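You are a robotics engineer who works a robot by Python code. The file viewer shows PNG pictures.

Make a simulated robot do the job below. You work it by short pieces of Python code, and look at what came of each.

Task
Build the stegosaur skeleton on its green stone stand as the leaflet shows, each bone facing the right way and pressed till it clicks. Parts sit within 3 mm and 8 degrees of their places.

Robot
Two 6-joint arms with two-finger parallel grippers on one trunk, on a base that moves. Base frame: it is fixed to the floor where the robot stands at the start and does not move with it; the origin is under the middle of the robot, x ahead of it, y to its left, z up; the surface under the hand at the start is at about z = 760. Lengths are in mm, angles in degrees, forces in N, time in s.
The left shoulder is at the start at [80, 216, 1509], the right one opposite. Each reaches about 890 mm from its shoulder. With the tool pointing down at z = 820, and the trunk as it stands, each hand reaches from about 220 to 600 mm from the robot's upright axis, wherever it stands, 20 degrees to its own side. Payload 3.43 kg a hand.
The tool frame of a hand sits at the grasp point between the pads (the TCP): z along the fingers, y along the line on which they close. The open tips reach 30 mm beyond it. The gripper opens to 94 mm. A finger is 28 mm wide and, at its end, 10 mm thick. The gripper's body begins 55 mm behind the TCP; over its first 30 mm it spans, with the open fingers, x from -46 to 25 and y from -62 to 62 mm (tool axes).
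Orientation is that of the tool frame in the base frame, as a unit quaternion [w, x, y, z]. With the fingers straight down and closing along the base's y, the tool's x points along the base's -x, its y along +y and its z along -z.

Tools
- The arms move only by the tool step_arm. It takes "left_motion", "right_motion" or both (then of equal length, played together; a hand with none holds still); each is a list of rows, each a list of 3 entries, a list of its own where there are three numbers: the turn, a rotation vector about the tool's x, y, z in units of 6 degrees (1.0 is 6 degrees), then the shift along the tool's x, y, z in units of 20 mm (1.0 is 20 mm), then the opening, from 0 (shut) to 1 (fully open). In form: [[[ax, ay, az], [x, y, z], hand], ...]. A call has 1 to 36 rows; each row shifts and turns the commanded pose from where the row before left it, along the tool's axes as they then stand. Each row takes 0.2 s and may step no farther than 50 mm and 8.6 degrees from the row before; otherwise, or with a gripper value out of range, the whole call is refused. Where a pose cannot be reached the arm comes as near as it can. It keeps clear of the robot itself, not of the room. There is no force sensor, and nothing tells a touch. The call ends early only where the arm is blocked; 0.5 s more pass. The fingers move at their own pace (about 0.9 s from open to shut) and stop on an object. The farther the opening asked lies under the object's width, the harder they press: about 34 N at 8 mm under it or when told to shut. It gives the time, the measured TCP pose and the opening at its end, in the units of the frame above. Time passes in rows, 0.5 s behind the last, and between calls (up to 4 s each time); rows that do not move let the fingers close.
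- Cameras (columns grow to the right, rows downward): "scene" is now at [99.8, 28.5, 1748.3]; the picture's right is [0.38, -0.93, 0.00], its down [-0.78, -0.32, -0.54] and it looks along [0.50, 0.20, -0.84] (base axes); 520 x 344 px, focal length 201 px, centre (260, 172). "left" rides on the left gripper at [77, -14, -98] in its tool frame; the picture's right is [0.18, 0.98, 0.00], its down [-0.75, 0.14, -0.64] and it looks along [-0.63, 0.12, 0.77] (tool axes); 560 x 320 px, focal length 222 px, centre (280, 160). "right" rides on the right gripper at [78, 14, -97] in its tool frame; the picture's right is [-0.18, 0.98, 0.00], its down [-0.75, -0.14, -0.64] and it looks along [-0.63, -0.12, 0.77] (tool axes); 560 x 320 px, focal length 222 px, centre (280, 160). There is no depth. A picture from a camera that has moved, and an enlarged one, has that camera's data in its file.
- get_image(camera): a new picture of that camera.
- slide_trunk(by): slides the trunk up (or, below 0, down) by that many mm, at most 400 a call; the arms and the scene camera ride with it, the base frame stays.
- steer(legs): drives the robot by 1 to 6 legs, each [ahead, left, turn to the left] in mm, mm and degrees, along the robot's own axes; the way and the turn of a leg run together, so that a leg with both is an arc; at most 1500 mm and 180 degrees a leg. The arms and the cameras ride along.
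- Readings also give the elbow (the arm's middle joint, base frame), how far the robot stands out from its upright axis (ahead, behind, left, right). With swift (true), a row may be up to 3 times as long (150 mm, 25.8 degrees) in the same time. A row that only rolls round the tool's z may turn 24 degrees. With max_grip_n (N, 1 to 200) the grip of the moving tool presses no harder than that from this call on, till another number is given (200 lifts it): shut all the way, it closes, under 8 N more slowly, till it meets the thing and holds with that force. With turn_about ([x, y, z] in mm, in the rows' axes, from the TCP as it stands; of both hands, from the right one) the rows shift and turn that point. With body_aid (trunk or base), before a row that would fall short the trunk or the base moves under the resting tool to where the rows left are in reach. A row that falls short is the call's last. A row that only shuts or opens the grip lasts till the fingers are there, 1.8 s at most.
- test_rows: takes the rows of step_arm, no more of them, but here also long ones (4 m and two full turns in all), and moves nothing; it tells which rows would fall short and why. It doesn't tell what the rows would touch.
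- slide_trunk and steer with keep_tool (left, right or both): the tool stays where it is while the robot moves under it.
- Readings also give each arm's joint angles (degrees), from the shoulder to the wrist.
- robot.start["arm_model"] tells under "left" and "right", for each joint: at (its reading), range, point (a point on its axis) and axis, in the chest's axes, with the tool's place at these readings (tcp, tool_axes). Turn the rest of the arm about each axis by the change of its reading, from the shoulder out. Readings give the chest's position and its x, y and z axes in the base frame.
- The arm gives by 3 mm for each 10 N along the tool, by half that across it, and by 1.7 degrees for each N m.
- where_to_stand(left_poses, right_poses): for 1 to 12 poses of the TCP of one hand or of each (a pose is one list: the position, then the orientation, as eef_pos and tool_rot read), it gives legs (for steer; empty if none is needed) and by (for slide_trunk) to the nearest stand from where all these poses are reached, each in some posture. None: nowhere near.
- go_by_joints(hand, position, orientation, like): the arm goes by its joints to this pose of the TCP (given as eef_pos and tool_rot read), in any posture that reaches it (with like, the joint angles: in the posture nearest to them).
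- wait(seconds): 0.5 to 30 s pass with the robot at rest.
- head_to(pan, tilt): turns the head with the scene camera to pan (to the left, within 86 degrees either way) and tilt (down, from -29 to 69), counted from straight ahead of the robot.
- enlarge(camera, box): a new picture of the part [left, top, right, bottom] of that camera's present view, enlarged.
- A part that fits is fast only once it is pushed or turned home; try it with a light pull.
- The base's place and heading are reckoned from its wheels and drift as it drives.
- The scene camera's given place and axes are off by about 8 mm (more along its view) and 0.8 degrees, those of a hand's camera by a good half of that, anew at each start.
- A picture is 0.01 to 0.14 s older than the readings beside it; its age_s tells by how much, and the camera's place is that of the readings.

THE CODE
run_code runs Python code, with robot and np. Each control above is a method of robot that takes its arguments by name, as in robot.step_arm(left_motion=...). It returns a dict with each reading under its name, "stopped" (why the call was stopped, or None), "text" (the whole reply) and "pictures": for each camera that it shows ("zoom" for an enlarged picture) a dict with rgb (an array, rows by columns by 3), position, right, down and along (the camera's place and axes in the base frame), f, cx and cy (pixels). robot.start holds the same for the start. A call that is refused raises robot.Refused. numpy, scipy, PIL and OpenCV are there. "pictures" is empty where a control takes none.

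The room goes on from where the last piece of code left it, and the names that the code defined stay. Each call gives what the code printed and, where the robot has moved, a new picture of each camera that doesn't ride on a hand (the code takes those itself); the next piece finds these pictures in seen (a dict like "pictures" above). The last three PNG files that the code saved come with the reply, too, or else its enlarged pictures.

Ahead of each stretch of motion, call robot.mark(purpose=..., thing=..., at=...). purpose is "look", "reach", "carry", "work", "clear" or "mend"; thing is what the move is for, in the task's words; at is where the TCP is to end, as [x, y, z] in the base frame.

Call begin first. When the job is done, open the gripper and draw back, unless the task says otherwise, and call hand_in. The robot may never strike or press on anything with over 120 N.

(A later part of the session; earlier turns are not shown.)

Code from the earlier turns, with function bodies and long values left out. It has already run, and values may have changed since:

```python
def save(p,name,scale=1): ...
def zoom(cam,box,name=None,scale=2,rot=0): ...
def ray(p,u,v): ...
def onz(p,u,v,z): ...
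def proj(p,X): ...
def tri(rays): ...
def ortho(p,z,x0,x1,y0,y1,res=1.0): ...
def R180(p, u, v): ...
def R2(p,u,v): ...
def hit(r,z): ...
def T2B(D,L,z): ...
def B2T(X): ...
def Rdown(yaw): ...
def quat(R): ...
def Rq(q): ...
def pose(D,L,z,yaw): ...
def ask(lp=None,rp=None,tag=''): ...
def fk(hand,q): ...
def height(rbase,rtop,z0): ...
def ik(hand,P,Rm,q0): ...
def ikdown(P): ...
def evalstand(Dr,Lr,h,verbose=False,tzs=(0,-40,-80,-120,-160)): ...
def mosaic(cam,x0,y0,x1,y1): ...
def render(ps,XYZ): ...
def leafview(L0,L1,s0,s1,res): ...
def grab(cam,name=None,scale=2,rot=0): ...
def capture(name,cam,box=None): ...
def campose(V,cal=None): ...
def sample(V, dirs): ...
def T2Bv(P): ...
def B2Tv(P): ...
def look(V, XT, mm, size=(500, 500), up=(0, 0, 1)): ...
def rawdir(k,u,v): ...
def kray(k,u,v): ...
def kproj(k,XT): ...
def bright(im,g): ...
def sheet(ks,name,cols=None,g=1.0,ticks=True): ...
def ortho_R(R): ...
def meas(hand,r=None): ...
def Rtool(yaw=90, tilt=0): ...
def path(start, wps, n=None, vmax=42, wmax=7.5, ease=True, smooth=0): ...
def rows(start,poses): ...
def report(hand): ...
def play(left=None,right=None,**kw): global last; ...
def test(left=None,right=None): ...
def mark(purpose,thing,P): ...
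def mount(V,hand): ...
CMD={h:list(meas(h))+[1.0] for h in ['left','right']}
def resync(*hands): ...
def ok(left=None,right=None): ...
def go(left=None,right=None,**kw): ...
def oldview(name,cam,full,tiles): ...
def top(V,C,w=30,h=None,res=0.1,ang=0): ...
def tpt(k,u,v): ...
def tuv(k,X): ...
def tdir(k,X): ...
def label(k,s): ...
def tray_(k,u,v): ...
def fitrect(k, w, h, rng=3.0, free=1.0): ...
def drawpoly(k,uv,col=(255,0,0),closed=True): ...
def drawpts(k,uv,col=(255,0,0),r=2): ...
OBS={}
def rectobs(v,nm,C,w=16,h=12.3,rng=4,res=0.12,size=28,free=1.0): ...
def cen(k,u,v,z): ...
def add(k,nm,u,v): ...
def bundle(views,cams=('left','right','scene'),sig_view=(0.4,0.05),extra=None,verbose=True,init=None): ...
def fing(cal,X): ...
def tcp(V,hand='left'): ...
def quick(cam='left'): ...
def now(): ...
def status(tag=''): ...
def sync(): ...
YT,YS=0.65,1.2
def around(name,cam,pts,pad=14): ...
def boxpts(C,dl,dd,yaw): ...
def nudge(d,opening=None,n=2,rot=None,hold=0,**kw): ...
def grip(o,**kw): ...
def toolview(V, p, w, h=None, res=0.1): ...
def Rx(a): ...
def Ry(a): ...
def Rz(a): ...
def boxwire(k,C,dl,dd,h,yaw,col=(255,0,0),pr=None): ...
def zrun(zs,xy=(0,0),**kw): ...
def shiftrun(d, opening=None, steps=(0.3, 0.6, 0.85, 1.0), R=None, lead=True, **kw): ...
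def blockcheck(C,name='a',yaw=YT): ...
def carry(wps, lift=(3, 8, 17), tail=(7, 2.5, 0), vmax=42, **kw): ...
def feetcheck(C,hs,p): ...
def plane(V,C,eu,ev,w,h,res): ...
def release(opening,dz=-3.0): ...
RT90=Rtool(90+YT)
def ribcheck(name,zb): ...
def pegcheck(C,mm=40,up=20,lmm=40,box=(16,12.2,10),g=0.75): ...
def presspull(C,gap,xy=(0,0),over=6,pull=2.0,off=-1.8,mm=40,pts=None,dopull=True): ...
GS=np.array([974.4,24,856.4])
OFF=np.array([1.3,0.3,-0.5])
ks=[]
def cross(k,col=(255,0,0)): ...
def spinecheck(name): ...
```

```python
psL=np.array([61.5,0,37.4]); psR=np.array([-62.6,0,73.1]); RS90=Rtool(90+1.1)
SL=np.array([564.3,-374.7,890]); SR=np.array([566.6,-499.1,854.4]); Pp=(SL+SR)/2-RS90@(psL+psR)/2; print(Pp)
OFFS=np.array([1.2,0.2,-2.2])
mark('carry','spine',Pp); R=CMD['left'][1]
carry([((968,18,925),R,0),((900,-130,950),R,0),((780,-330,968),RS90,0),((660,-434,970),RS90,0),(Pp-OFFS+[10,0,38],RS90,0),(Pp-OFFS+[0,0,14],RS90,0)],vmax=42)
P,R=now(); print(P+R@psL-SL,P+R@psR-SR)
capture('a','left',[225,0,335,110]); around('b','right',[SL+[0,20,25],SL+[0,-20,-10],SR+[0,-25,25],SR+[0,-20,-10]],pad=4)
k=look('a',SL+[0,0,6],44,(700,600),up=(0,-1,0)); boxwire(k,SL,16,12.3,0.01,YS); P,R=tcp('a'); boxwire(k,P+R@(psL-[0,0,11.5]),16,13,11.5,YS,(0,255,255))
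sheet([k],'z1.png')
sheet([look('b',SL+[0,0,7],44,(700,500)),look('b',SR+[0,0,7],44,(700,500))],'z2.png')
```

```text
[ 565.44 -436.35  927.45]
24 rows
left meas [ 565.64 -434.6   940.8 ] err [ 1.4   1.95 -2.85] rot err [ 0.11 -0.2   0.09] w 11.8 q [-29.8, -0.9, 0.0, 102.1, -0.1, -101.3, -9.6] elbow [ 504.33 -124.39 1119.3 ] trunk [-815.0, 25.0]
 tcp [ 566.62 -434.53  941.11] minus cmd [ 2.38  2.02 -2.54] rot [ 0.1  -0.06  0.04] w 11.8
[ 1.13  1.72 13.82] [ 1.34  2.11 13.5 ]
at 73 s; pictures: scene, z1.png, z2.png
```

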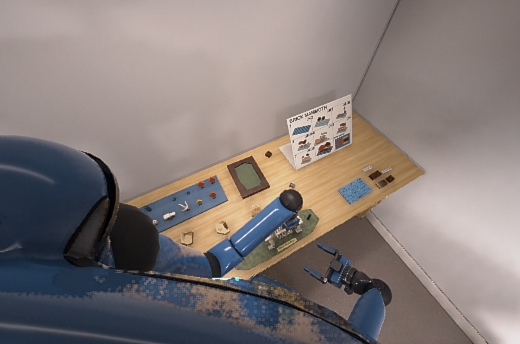

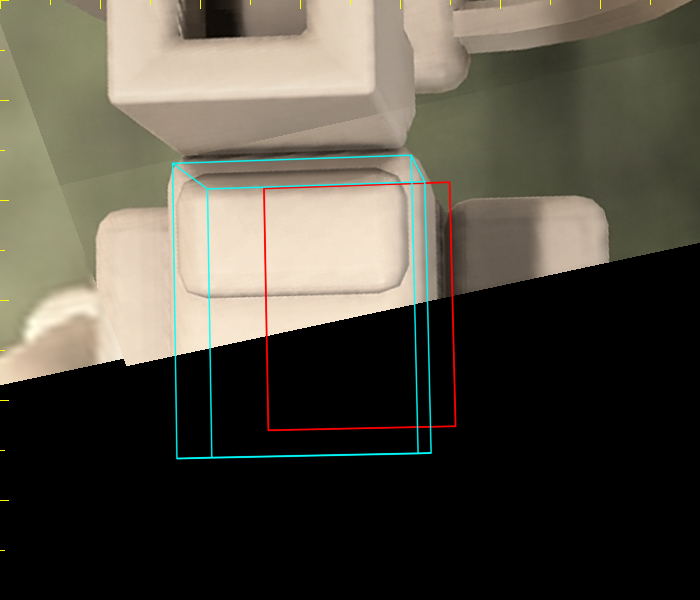

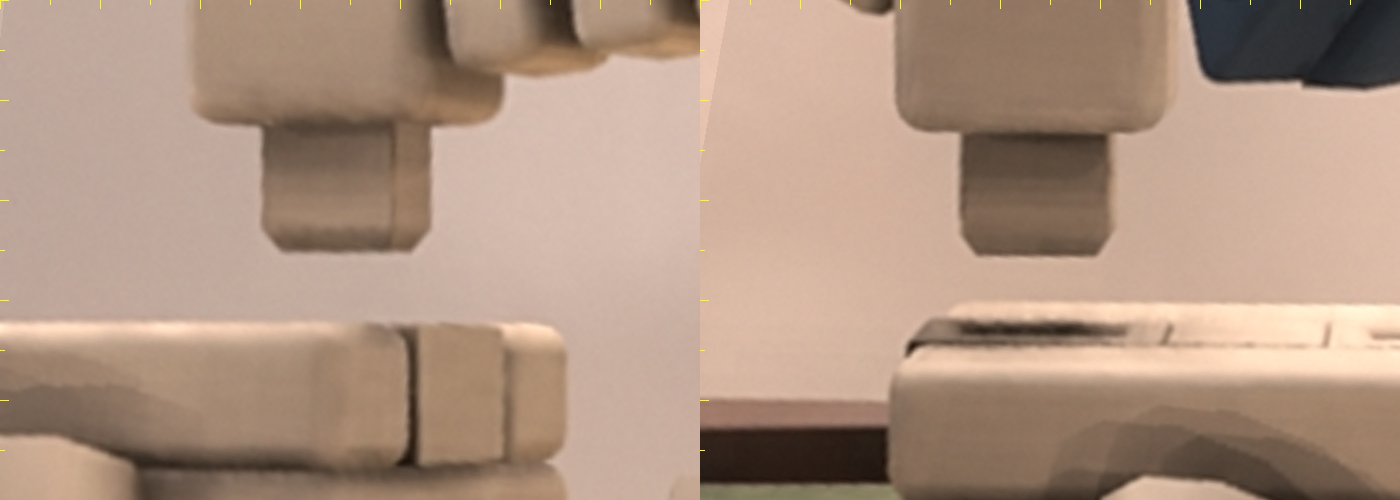

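```python
mark('work','spine',Pp)
pts=[SL+[0,20,25],SL+[0,-20,-10],SR+[0,-25,25],SR+[0,-20,-10]]
presspull(SL,12.6,xy=(-0.6,-0.45),over=7,pull=3.4,pts=pts)
sheet([label(look(v,C+[0,0,4],44,(700,400)),v) for v in 'bc' for C in (SL,SR)],'z1.png',cols=2)
```

```text
left meas [ 565.85 -436.5   928.8 ] err [2.21 0.5  4.75] rot err [ 0.26 -0.25 -0.06] w 11.8 q [-30.1, -0.6, 0.0, 99.4, -0.3, -99.1, -9.5] elbow [ 507.4  -125.79 1123.4 ] trunk [-815.0, 25.0]
 tcp [ 565.07 -435.18  928.89] minus cmd [1.43 1.82 4.84] rot [ 0.32 -0.33 -0.18] w 11.8
pull by 9.994089795881678
left meas [ 565.83 -436.36  929.  ] err [ 2.19  0.64 -5.04] rot err [ 0.26 -0.25 -0.06] w 11.8 q [-30.2, -1.1, 0.0, 100.2, -0.3, -99.2, -9.3] elbow [ 503.55 -120.07 1123.6 ] trunk [-815.0, 25.0]
 tcp [ 565.01 -434.93  929.08] minus cmd [ 1.37  2.07 -4.97] rot [ 0.18 -0.32 -0.11] w 11.8
at 75 s; pictures: scene, z1.png
```

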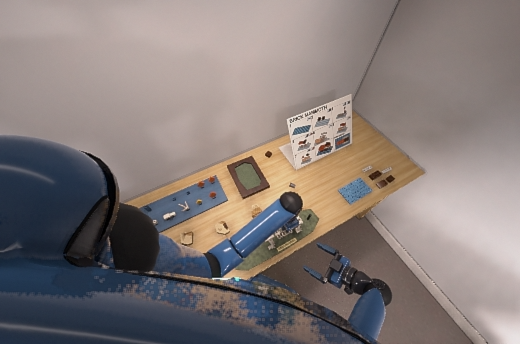

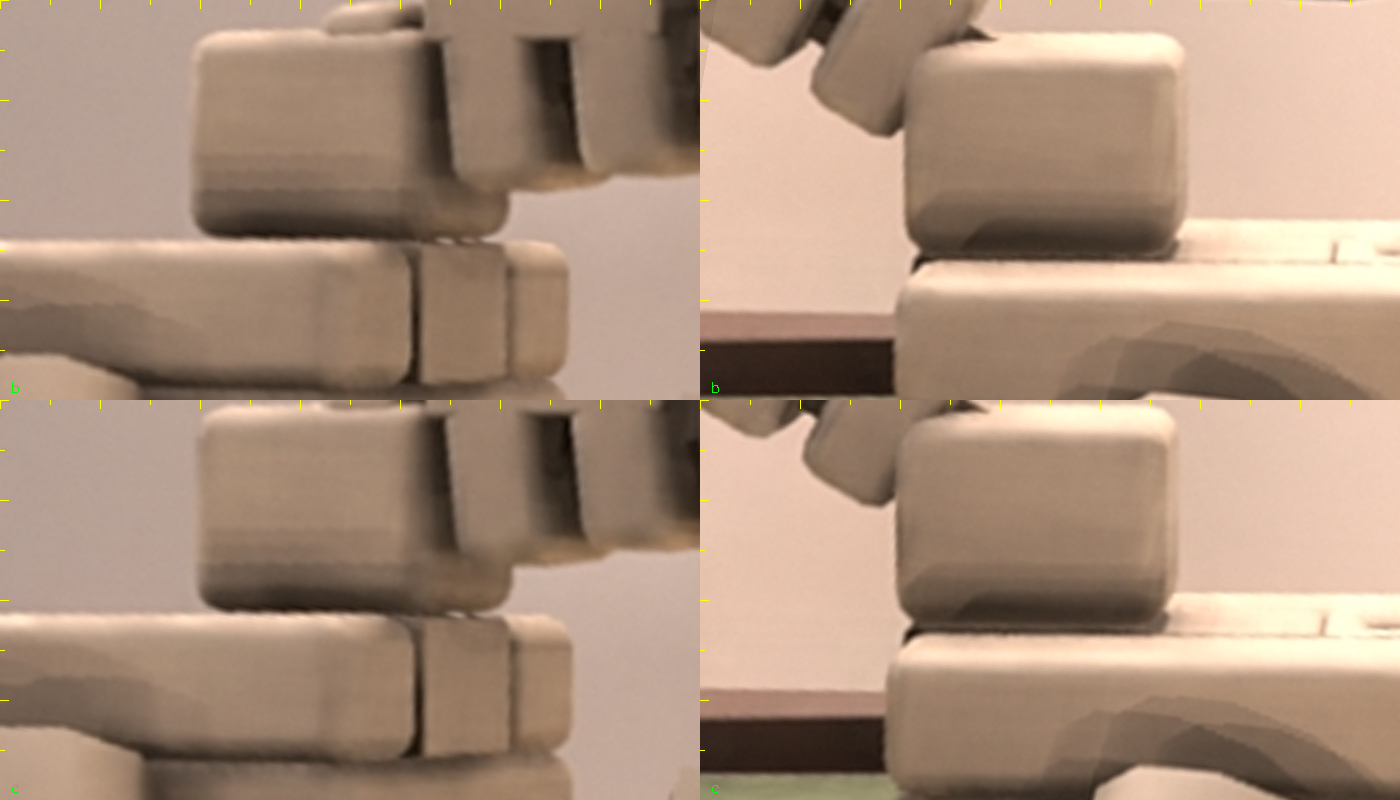

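```python
sheet([plane('L4',(972.6-6.2,215,815),(0,-1,0),(0,0,-1),210,100,0.15),plane('L5',(972.6-6.2,215,815),(0,-1,0),(0,0,-1),210,100,0.15)],'z1.png',cols=1)
sheet([plane('L4',(886.6-6.2,100,805),(0,-1,0),(0,0,-1),120,80,0.12)],'z2.png')
sheet([plane('S0',(962-6.2,205,815),(0,-1,0),(0,0,-1),230,100,0.2)],'z3.png')
```

```text
at 75 s; pictures: z1.png, z2.png, z3.png
```

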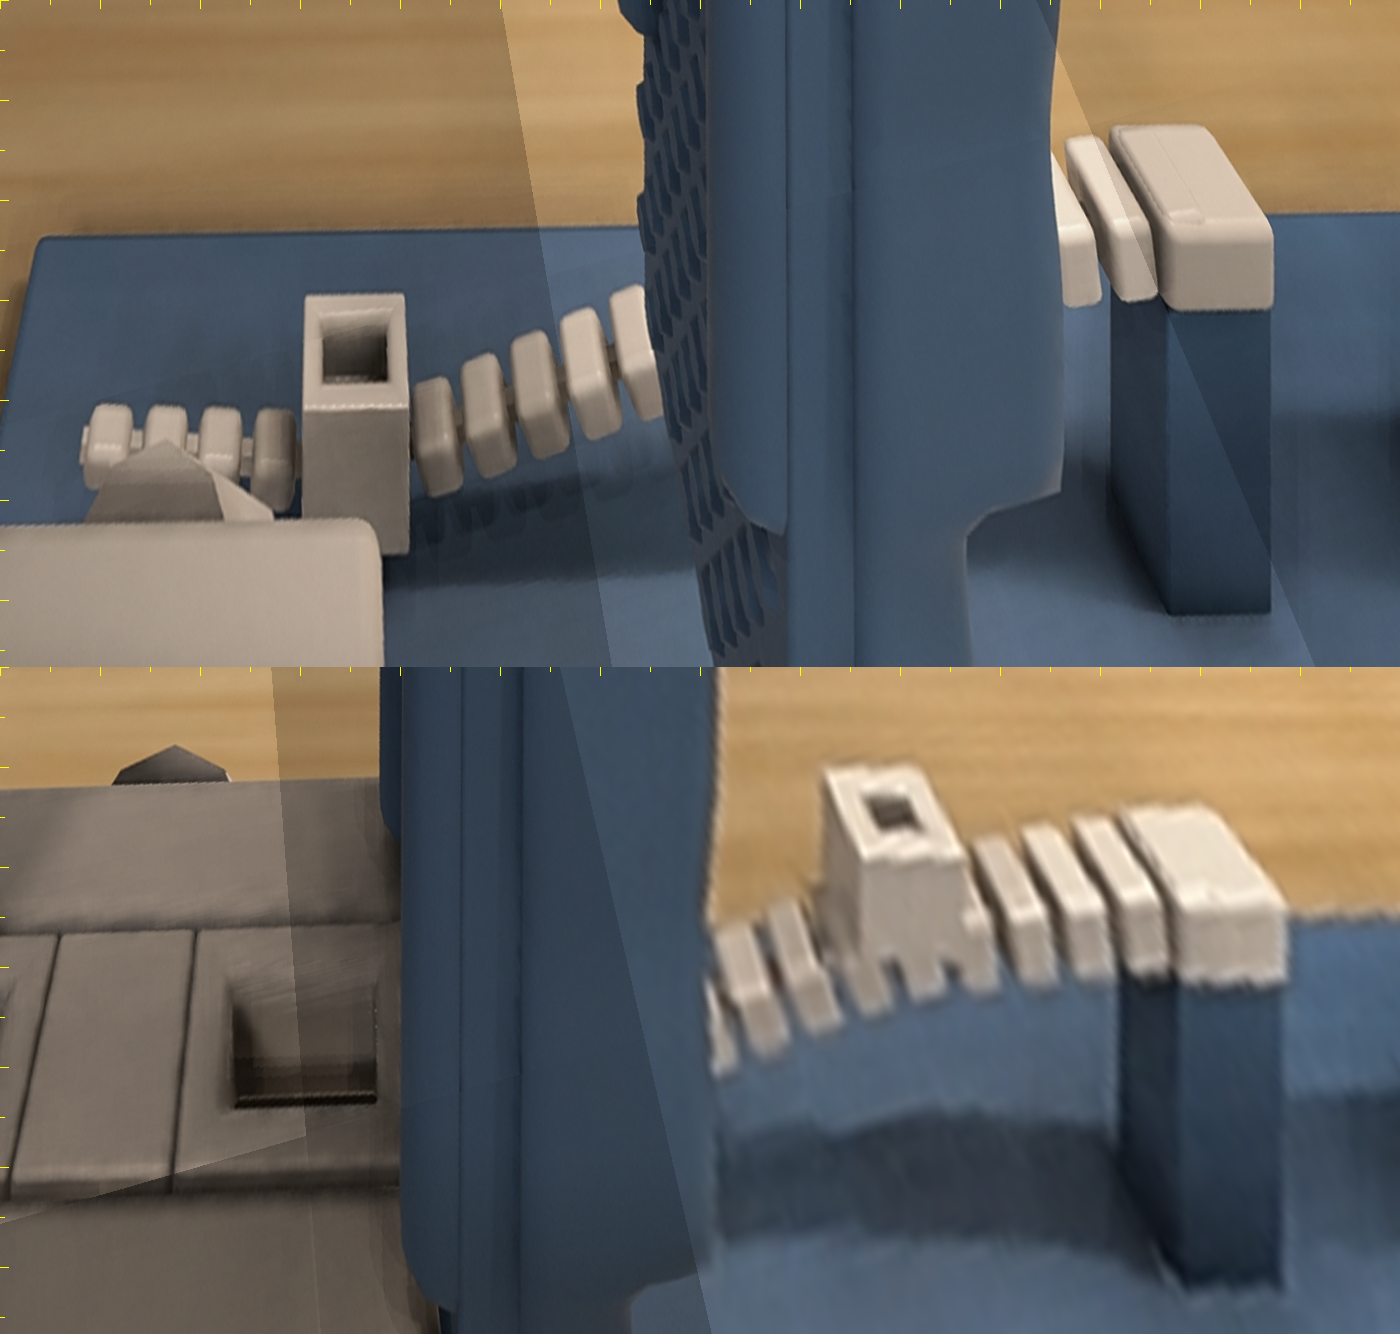

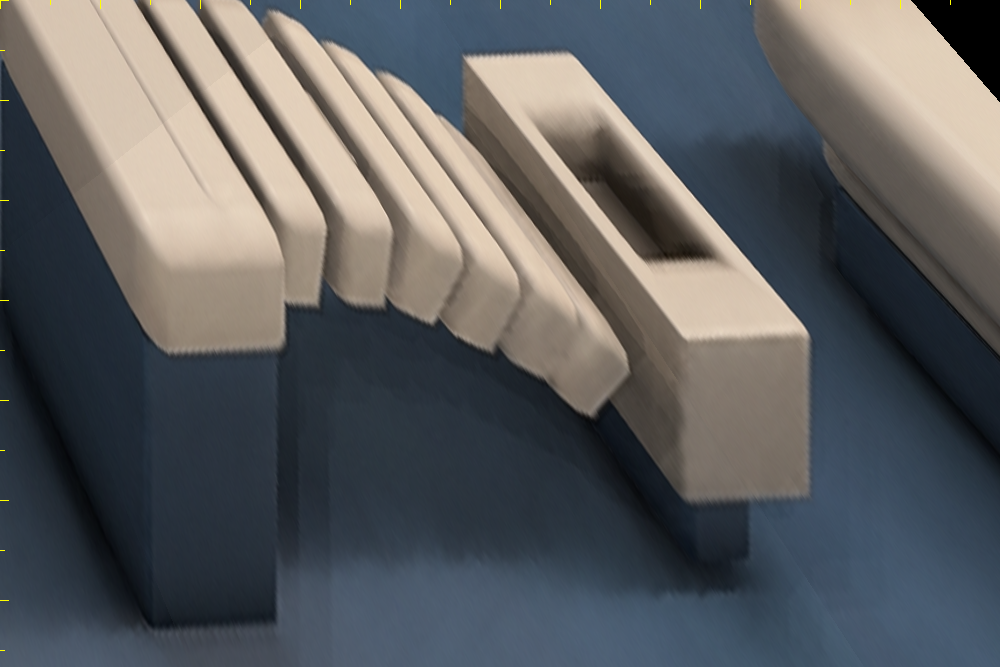

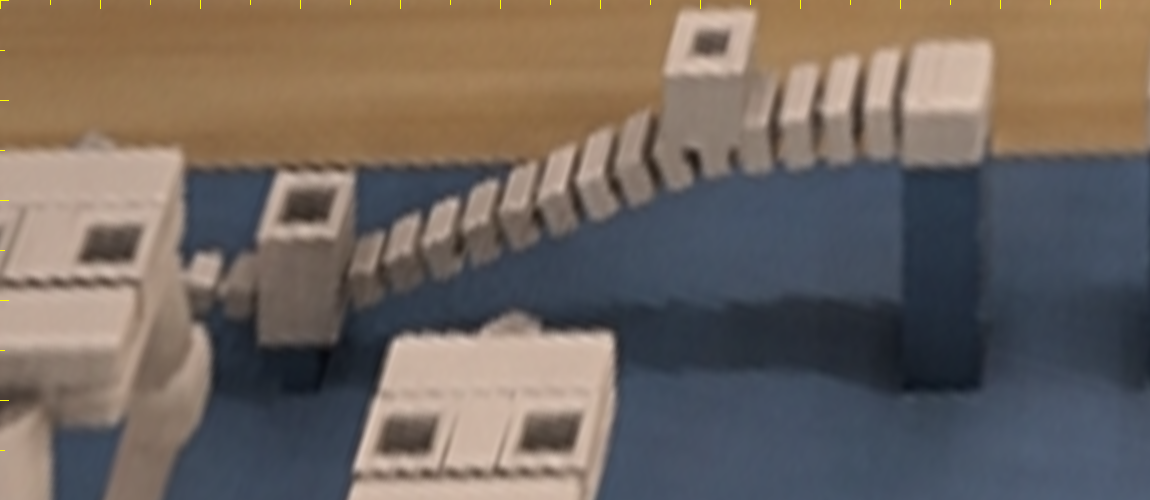

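```python
mark('clear','spine',Pp+[0,0,45])
release(0.34,-3.0)
GN=np.array([886.2,131.5,835.9]); P,R,o=CMD['left']
mark('reach','neck',GN)
carry([(P+[25,8,42],R,0.36),((740,-305,965),RT90,0.38),((862,-100,925),RT90,0.38),((884,90,895),RT90,0.38),(GN-OFF+[0,0,26],RT90,0.38)],lift=(6,18,30),tail=(6,0))
capture('L8','left',[150,0,350,200])
k=top('L8',(886.5,105,804),100,30,0.08); drawpoly(k,tuv(k,boxpts((886.95,69.5,803.6),16,12.2,YT)))
k2=top('L8',(886.5,105,816),100,30,0.08); drawpoly(k2,tuv(k2,boxpts((886.2,135.3,816),16,13,YT)))
sheet([k,k2],'z1.png',cols=1)
sheet([look('L8',(886,115,810),110,(800,800),up=(0,-1,0))],'z2.png')
```

```text
left meas [ 565.41 -436.92  929.5 ] err [ 1.77  0.08 -1.54] rot err [ 0.11 -0.2  -0.06] w 31.8 q [-30.2, -0.9, 0.0, 99.9, -0.3, -99.1, -9.3] elbow [ 505.32 -121.88 1119.4 ] trunk [-815.0, 25.0]
 tcp [ 564.54 -435.37  928.8 ] minus cmd [ 0.9   1.63 -2.25] rot [ 0.08 -0.26 -0.03] w 31.8
23 rows
left meas [884.85 131.46 861.2 ] err [-0.05  0.26 -1.2 ] rot err [ 0.26 -0.25 -0.13] w 35.1 q [79.6, 15.8, 0.0, 66.4, 0.0, -82.0, -119.5] elbow [ 615.75  -23.59 1146.3 ] trunk [-815.0, 25.0]
 tcp [886.48 130.28 860.77] minus cmd [ 1.58 -0.92 -1.63] rot [ 0.16 -0.23 -0.07] w 35.1
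at 81 s; pictures: scene, z1.png, z2.png
```

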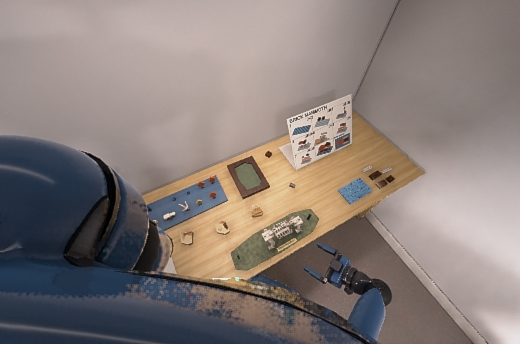

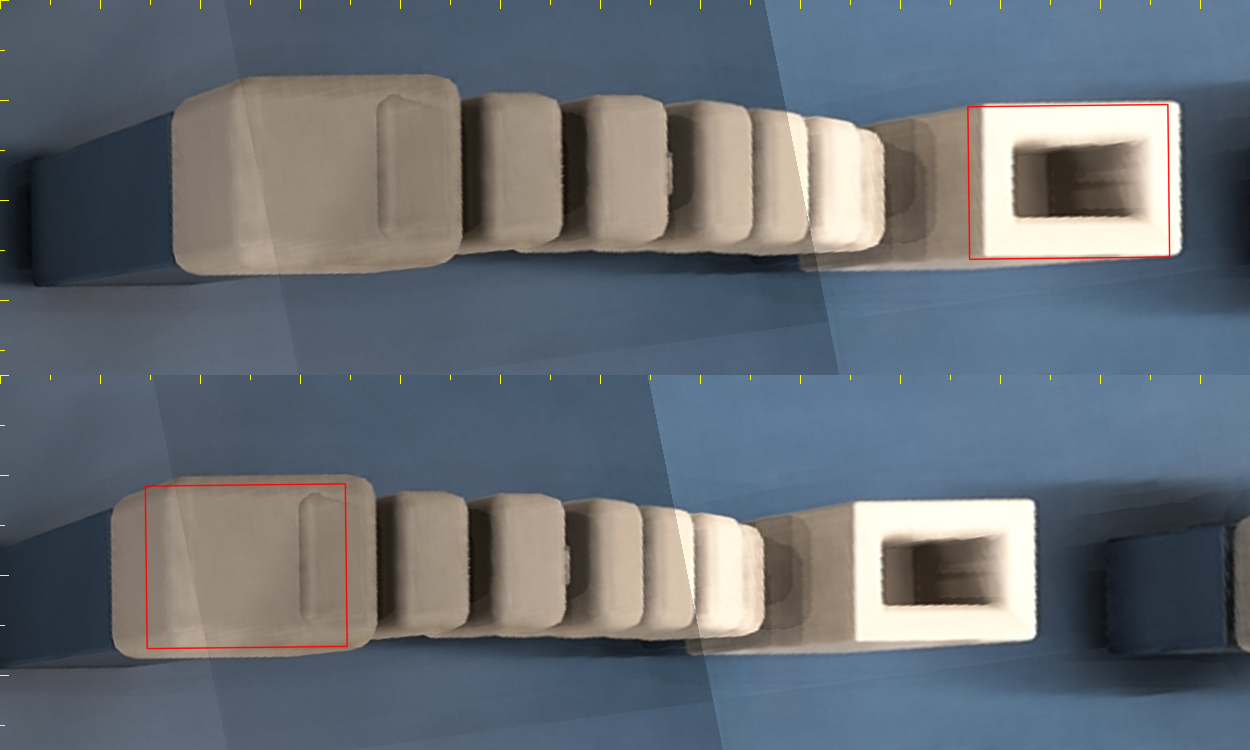

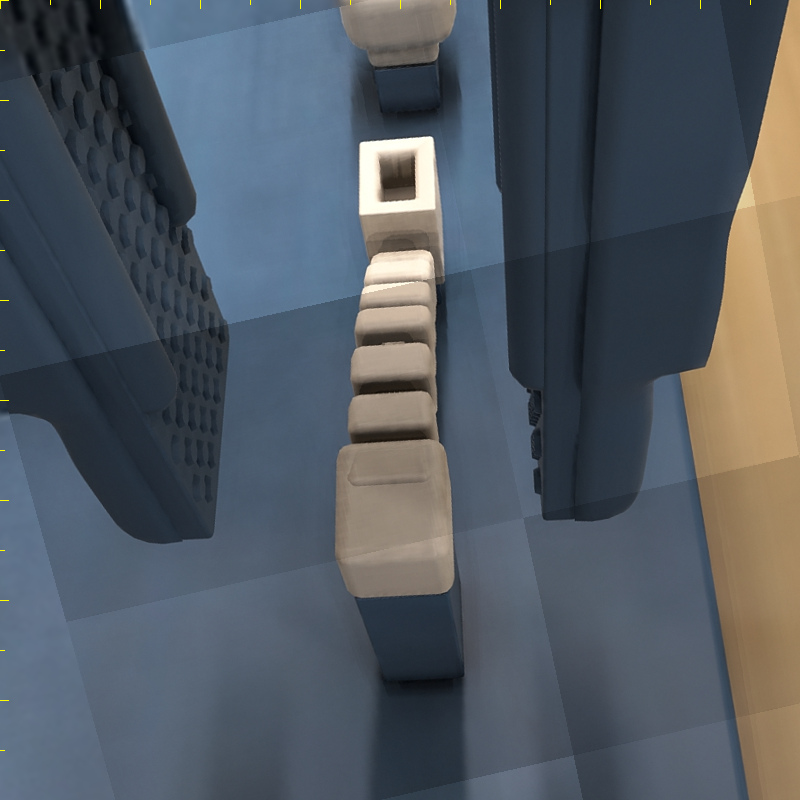

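```python
mark('reach','neck',GN)
shiftrun((0,0,-25.6),opening=0.25,steps=(0.35,0.75,1.0))
def neckcheck(name):
    capture(name,'left',[235,60,325,200]); around('b','right',[GN+[0,25,10],GN+[0,-75,-60]],pad=4)
    return [cross(toolview(name,(3.3,0,31.9),40,50,0.1)),cross(toolview(name,(-61.9,0,32.3),40,50,0.1)),look('b',GN+[0,-20,-30],90,(600,500))]
sheet(neckcheck('a'),'z1.png')
```

```text
left meas [885.53 131.2  836.1 ] err [ 0.63 -0.   -0.7 ] rot err [ 0.1  -0.2  -0.13] w 24.0 q [79.6, 17.3, 0.0, 59.6, -0.1, -76.8, -119.6] elbow [ 623.51  -21.   1148.3 ] trunk [-815.0, 25.0]
 tcp [886.47 131.36 836.82] minus cmd [1.57 0.16 0.02] rot [ 0.1  -0.11 -0.01] w 24.0
at 82 s; pictures: scene, z1.png
```

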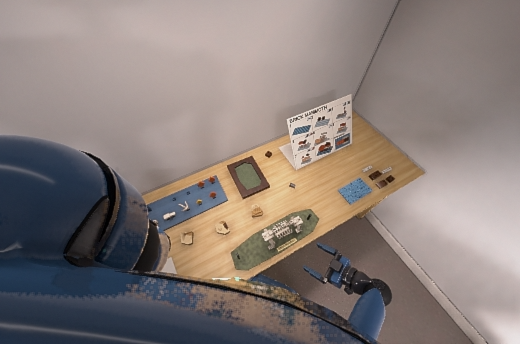

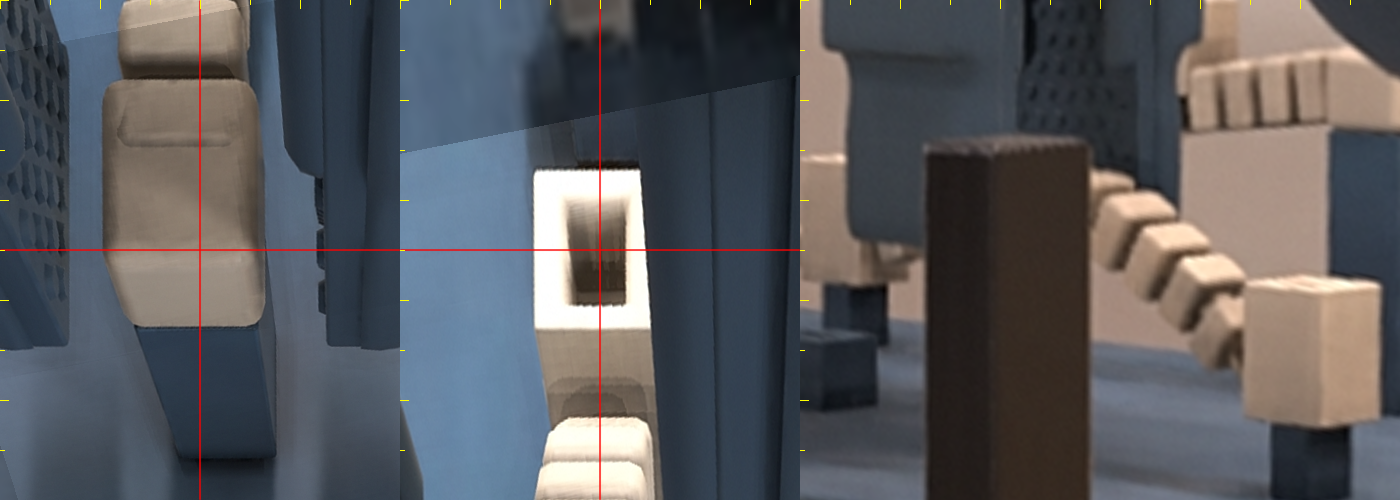

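```python
grip(0.0); status()
ks=neckcheck('g0')
pn=np.array([2.9,0,32.2]); NS=np.array([567.15,-524.7,854.4]); Pp=NS-RS90@pn; OFFS=np.array([1.6,0.9,-2.4])
mark('carry','neck',Pp); R=CMD['left'][1]
carry([((884,120,890),R,0),((868,-90,908),R,0),((770,-350,918),RS90,0),((650,-520,922),RS90,0),(Pp-OFFS+[10,0,32],RS90,0),(Pp-OFFS+[0,0,13],RS90,0)],vmax=44)
P,R=now(); print(P+R@pn-NS)
capture('a','left',[235,60,325,200]); around('b','right',[NS+[0,25,25],NS+[0,25,-10],NS+[0,-80,20],NS+[0,-80,-35]],pad=4)
k=look('a',NS+[0,0,6],50,(600,600),up=(0,-1,0)); P,R=tcp('a'); boxwire(k,NS,16,12.3,0.01,YS); boxwire(k,NS+[-0.26,13,0],42,32,0.01,YS); boxwire(k,P+R@(pn-[0,0,12]),17,14,12,YS,(0,255,255))
sheet([k,look('b',NS+[0,0,7],50,(800,600))],'z1.png')
sheet([look('b',NS+[0,-30,-3],120,(1000,500)),cross(toolview('g0',(2.9,0,32.2),25,50,0.1)),cross(toolview('a',(2.9,0,32.2),25,50,0.1))],'z2.png')
```

```text
left meas [885.72 130.44 837.1 ] err [ 0.82 -0.76  0.3 ] rot err [ 0.1  -0.2  -0.13] w 12.6 q [79.6, 17.4, 0.0, 59.4, -0.1, -76.7, -119.5] elbow [ 623.51  -21.   1148.3 ] trunk [-815.0, 25.0]
 tcp [884.89 131.98 834.86] minus cmd [-0.01  0.78 -1.94] rot [ 0.15 -0.14 -0.14] w 12.6
26 rows
left meas [ 565.27 -528.74  896.8 ] err [-0.34 -0.24 -5.2 ] rot err [ 0.15 -0.05  0.04] w 12.6 q [-32.0, 14.0, 0.0, 75.7, 0.0, -89.9, -7.5] elbow [ 519.56 -217.63 1142.4 ] trunk [-815.0, 25.0]
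 tcp [ 566.69 -528.66  897.99] minus cmd [ 1.09 -0.16 -4.01] rot [ 0.02  0.06 -0.04] w 12.6
[-0.54 -1.05 11.39]
at 89 s; pictures: scene, z1.png, z2.png
```

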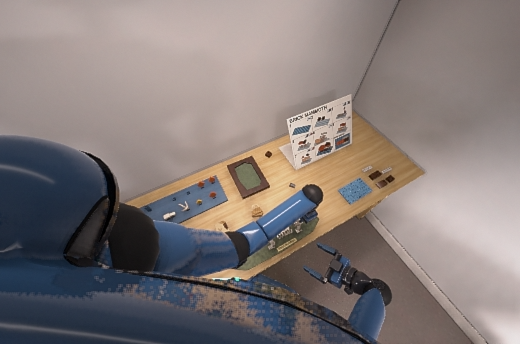

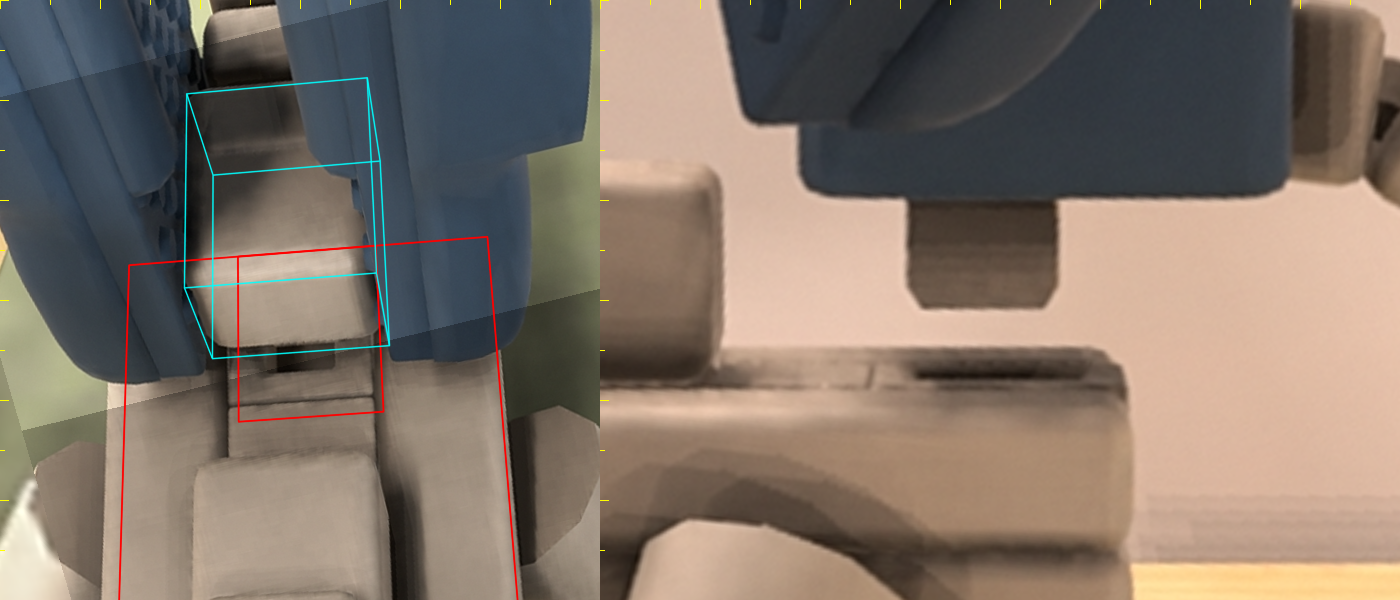

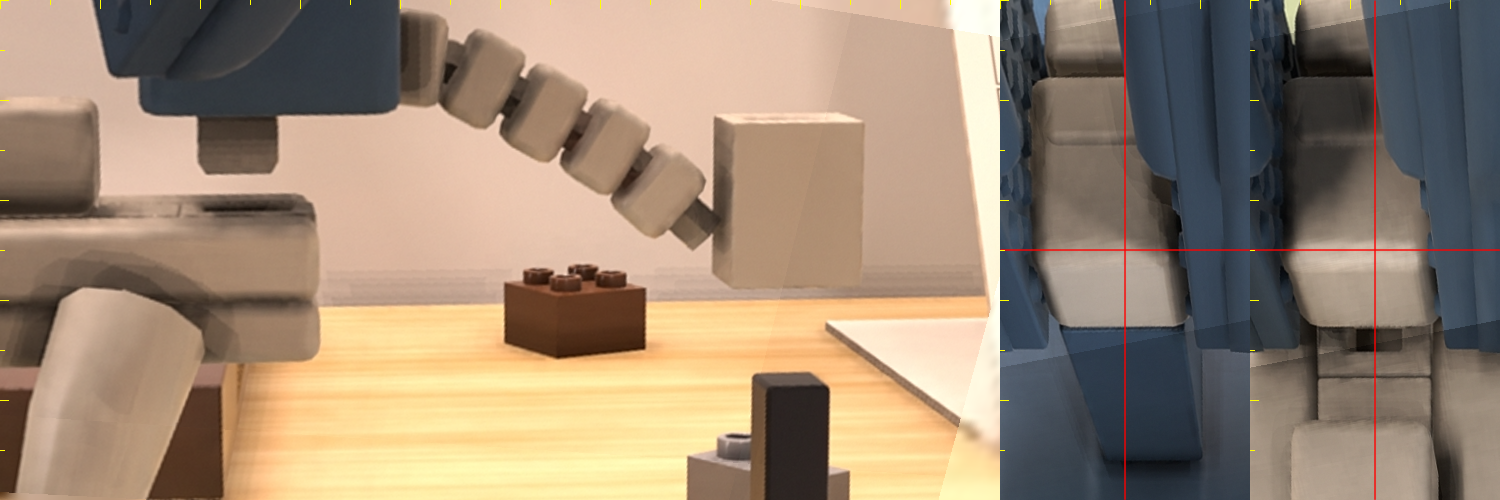

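```python
mark('work','neck',Pp)
pts=[NS+[0,25,25],NS+[0,25,-10],NS+[0,-80,20],NS+[0,-80,-35]]
presspull(NS,14.5,xy=(0.8,-0.9),over=5.5,pull=3.0,pts=pts)
sheet([label(look(v,NS+[0,-30,-6],110,(1300,450)),v) for v in 'bc'],'z1.png',cols=1)
```

```text
left meas [ 567.03 -530.05  885.3 ] err [ 0.63 -0.65  3.3 ] rot err [ 0.21 -0.15  0.04] w 12.6 q [-31.9, 15.0, 0.0, 72.0, -0.1, -87.2, -7.6] elbow [ 515.83 -222.83 1141.2 ] trunk [-815.0, 25.0]
 tcp [ 568.53 -528.68  885.91] minus cmd [2.12 0.72 3.91] rot [ 0.12 -0.15 -0.03] w 12.6
pull by 8.40303764437806
left meas [ 567.02 -530.41  885.4 ] err [ 0.61 -1.01 -5.  ] rot err [ 0.26  0.   -0.06] w 12.6 q [-31.9, 14.6, 0.0, 72.8, -0.1, -87.7, -7.5] elbow [ 518.77 -216.18 1141.9 ] trunk [-815.0, 25.0]
 tcp [ 568.52 -528.83  885.83] minus cmd [ 2.12  0.57 -4.58] rot [ 0.23 -0.   -0.04] w 12.6
at 91 s; pictures: scene, z1.png
```

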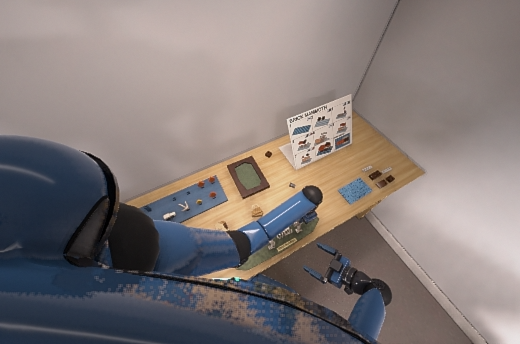

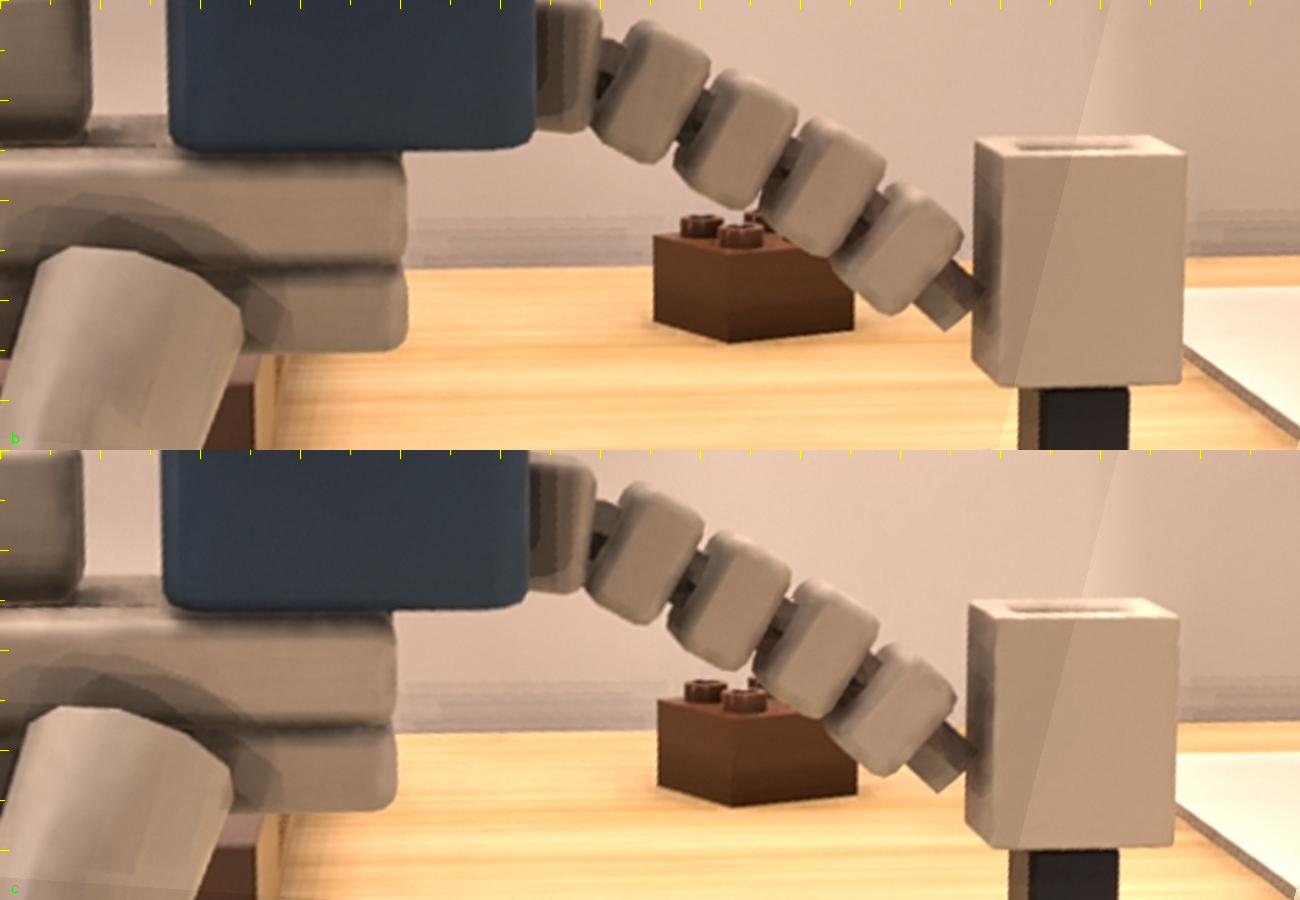

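```python
mark('work','neck',Pp)
zrun([2.0]); around('d','right',pts,pad=4)
sheet([label(look(v,NS+[0,-30,-6],110,(1300,450)),v) for v in 'cd'],'z1.png',cols=1)
```

```text
left meas [ 567.03 -529.55  888.3 ] err [ 0.62 -0.15 -4.1 ] rot err [ 0.26  0.   -0.06] w 12.6 q [-32.0, 14.5, 0.0, 73.3, -0.1, -88.1, -7.5] elbow [ 519.52 -215.49 1143.9 ] trunk [-815.0, 25.0]
 tcp [ 568.66 -527.89  887.69] minus cmd [ 2.26  1.51 -4.71] rot [ 0.28 -0.13 -0.01] w 12.6
at 91 s; pictures: scene, z1.png
```

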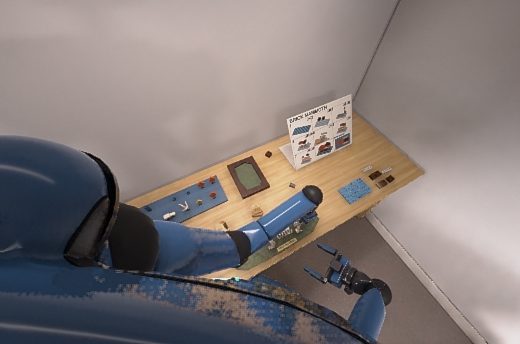

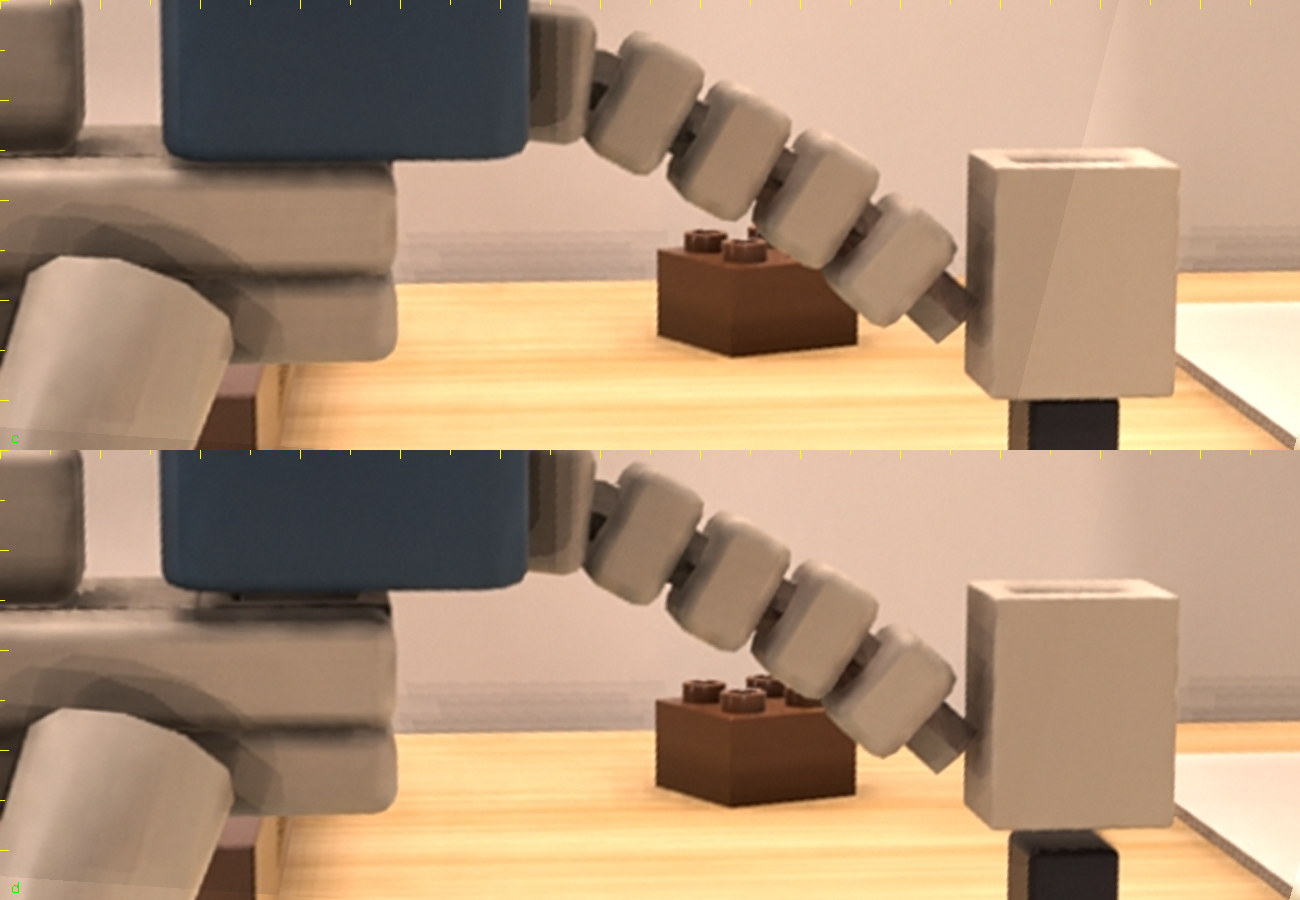

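```python
mark('mend','neck',Pp+[0,0,2])
P,R,o=CMD['left']
go(left=[[P+[0,0,-2.0],R,0],[P+[0,0,-2.0],R,0.2]]); status()
P,R,o=CMD['left']
go(left=[[P+[0,0,3.0],R,0.2],[P+[0,0,3.0],R,0.2]]); status()
around('d','right',pts,pad=4); capture('a','left',[235,60,325,200])
sheet([label(look('d',NS+[0,-30,-6],110,(1100,500)),'d'),cross(toolview('a',(3.8,0,33.4),30,50,0.1))],'z1.png')
```

```text
left meas [ 566.38 -530.93  887.4 ] err [-0.03 -1.54 -3.  ] rot err [ 0.21 -0.15 -0.06] w 18.6 q [-32.0, 14.8, 0.0, 72.8, -0.1, -87.8, -7.4] elbow [ 521.41 -222.36 1144.1 ] trunk [-815.0, 25.0]
 tcp [ 566.31 -530.26  886.99] minus cmd [-0.1  -0.86 -3.42] rot [ 0.24  0.07 -0.06] w 18.6
left meas [ 567.95 -528.98  891.5 ] err [ 1.54  0.42 -1.9 ] rot err [ 0.21 -0.15 -0.06] w 18.6 q [-31.9, 14.5, 0.0, 73.9, -0.1, -88.6, -7.5] elbow [ 520.72 -218.74 1143.4 ] trunk [-815.0, 25.0]
 tcp [ 567.67 -529.48  891.2 ] minus cmd [ 1.26 -0.08 -2.2 ] rot [ 0.27 -0.11 -0.04] w 18.6
at 93 s; pictures: scene, z1.png
```

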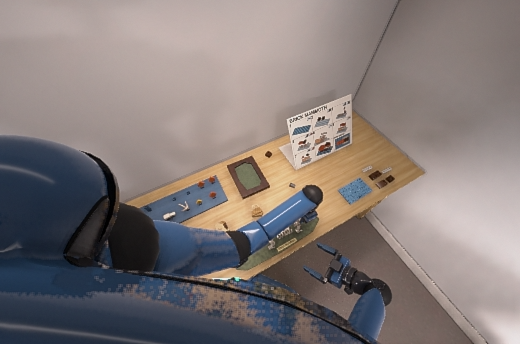

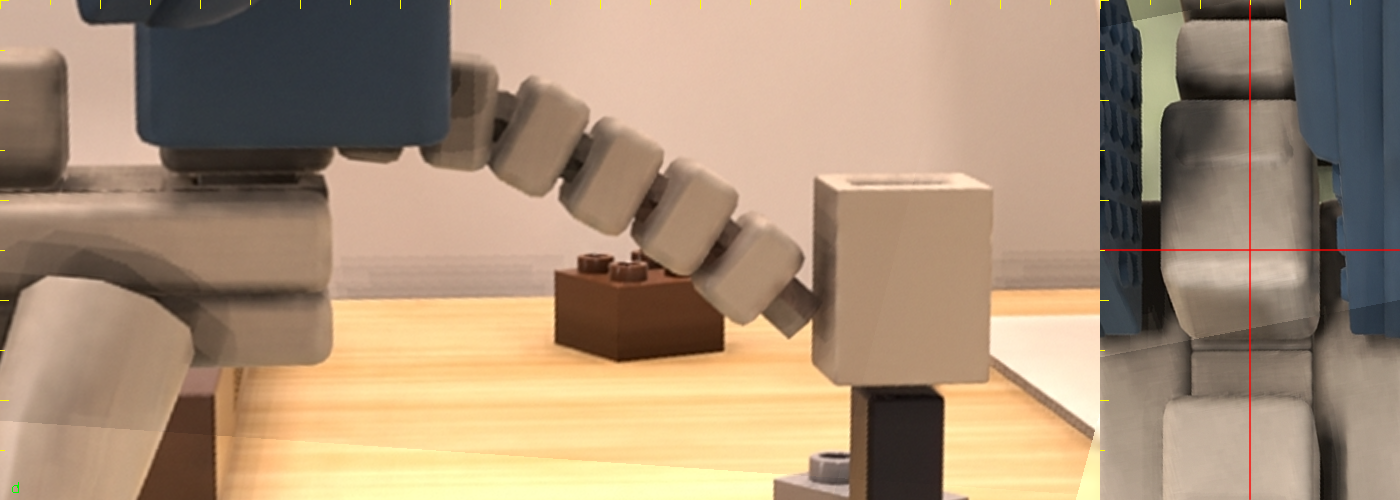

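```python
mark('mend','neck',Pp+[0,0,15])
grip(0.0)
zrun([3,7,11,13])
around('d','right',pts,pad=4); capture('a','left',[235,60,325,200])
sheet([label(look('d',NS+[0,-30,0],110,(1100,500)),'d'),cross(toolview('a',(3.8,0,33.4),30,50,0.1))],'z1.png')
P,R=tcp('a'); k=look('a',NS+[0,0,6],50,(600,600),up=(0,-1,0)); boxwire(k,NS,16,12.3,0.01,YS); print(P+R@[3.8,0,33.5]-NS)
sheet([k,look('d',NS+[0,0,7],50,(800,600))],'z2.png')
```

```text
left meas [ 567.63 -528.75  891.2 ] err [ 1.22  0.65 -2.2 ] rot err [ 0.15 -0.05 -0.06] w 12.8 q [-32.1, 14.4, 0.0, 74.0, -0.2, -88.6, -7.4] elbow [ 516.52 -217.87 1141.3 ] trunk [-815.0, 25.0]
left meas [ 565.7  -527.82  904.8 ] err [-0.71  1.58 -1.6 ] rot err [ 0.26  0.   -0.06] w 12.8 q [-32.1, 14.0, 0.0, 77.0, -0.1, -91.2, -7.3] elbow [ 516.27 -214.33 1139.  ] trunk [-815.0, 25.0]
 tcp [ 565.88 -528.71  903.87] minus cmd [-0.52  0.69 -2.53] rot [ 0.28 -0.05  0.06] w 12.8
[-1.31 -0.04 15.99]
at 95 s; pictures: scene, z1.png, z2.png
```

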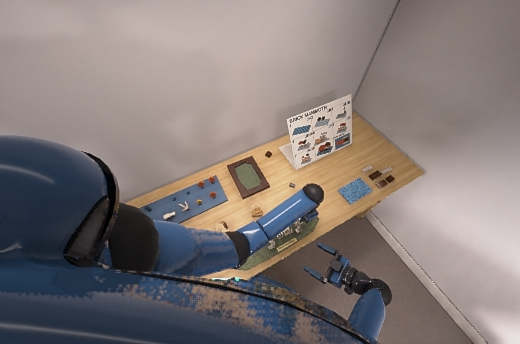

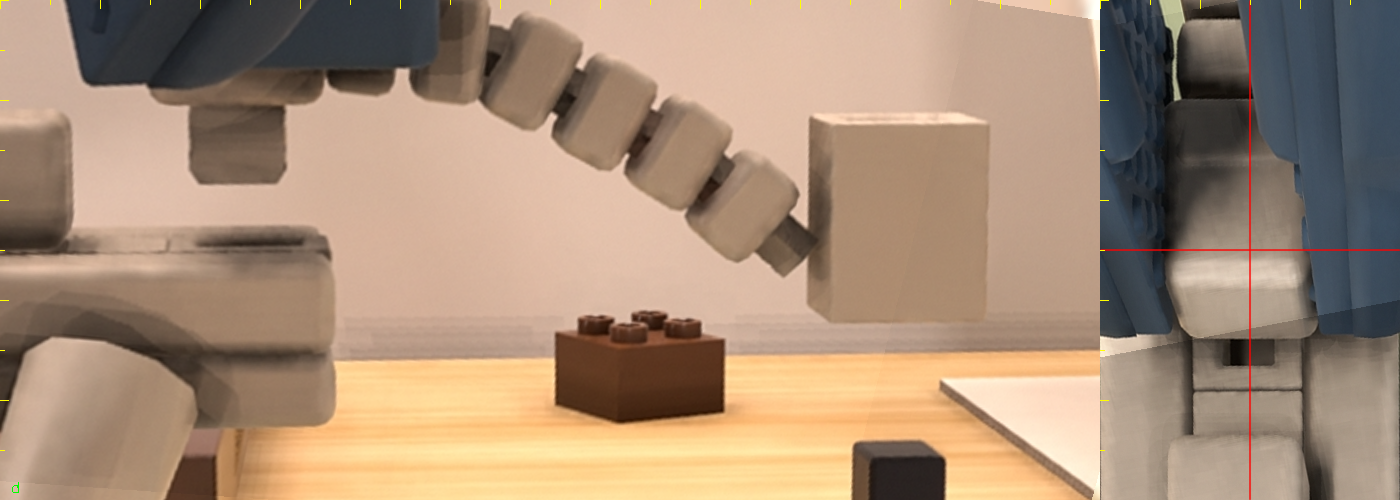

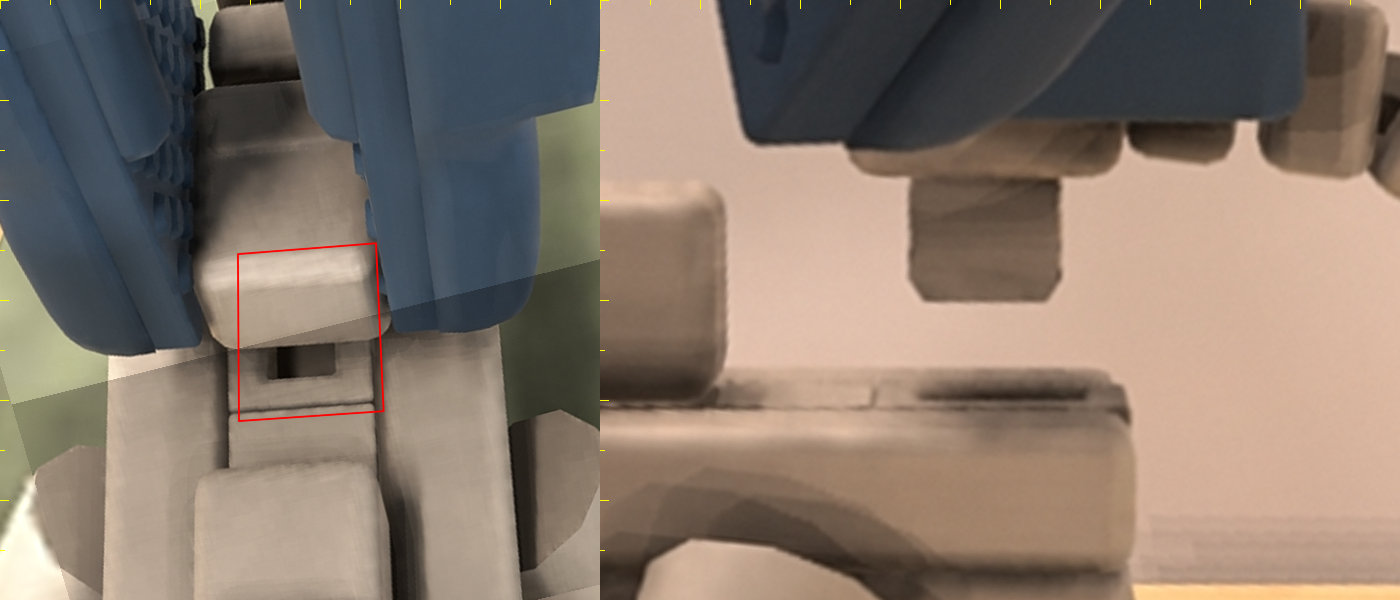

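```python
mark('work','neck',Pp+[0,0,3])
presspull(NS,13.4,xy=(1.3,-0.9),over=7.5,pull=3.0,pts=pts)
sheet([label(look(v,NS+[0,-30,-6],110,(1300,450)),v) for v in 'bc'],'z1.png',cols=1)
```

```text
left meas [ 567.07 -528.83  889.2 ] err [-0.64  1.47  3.7 ] rot err [ 0.21 -0.15 -0.06] w 12.8 q [-31.9, 14.9, 0.0, 72.9, -0.1, -88.1, -7.6] elbow [ 521.29 -220.16 1141.9 ] trunk [-815.0, 25.0]
 tcp [ 567.95 -529.96  889.87] minus cmd [0.24 0.34 4.37] rot [ 0.31 -0.18  0.02] w 12.8
pull by 8.83161789891949
left meas [ 567.13 -528.75  889.2 ] err [-0.58  1.55 -5.13] rot err [ 0.21 -0.15 -0.06] w 12.8 q [-32.0, 14.4, 0.0, 73.9, -0.1, -88.5, -7.5] elbow [ 521.46 -218.42 1144.3 ] trunk [-815.0, 25.0]
 tcp [ 567.88 -529.93  889.94] minus cmd [ 0.18  0.37 -4.4 ] rot [ 0.32 -0.13  0.03] w 12.8
at 98 s; pictures: scene, z1.png
```

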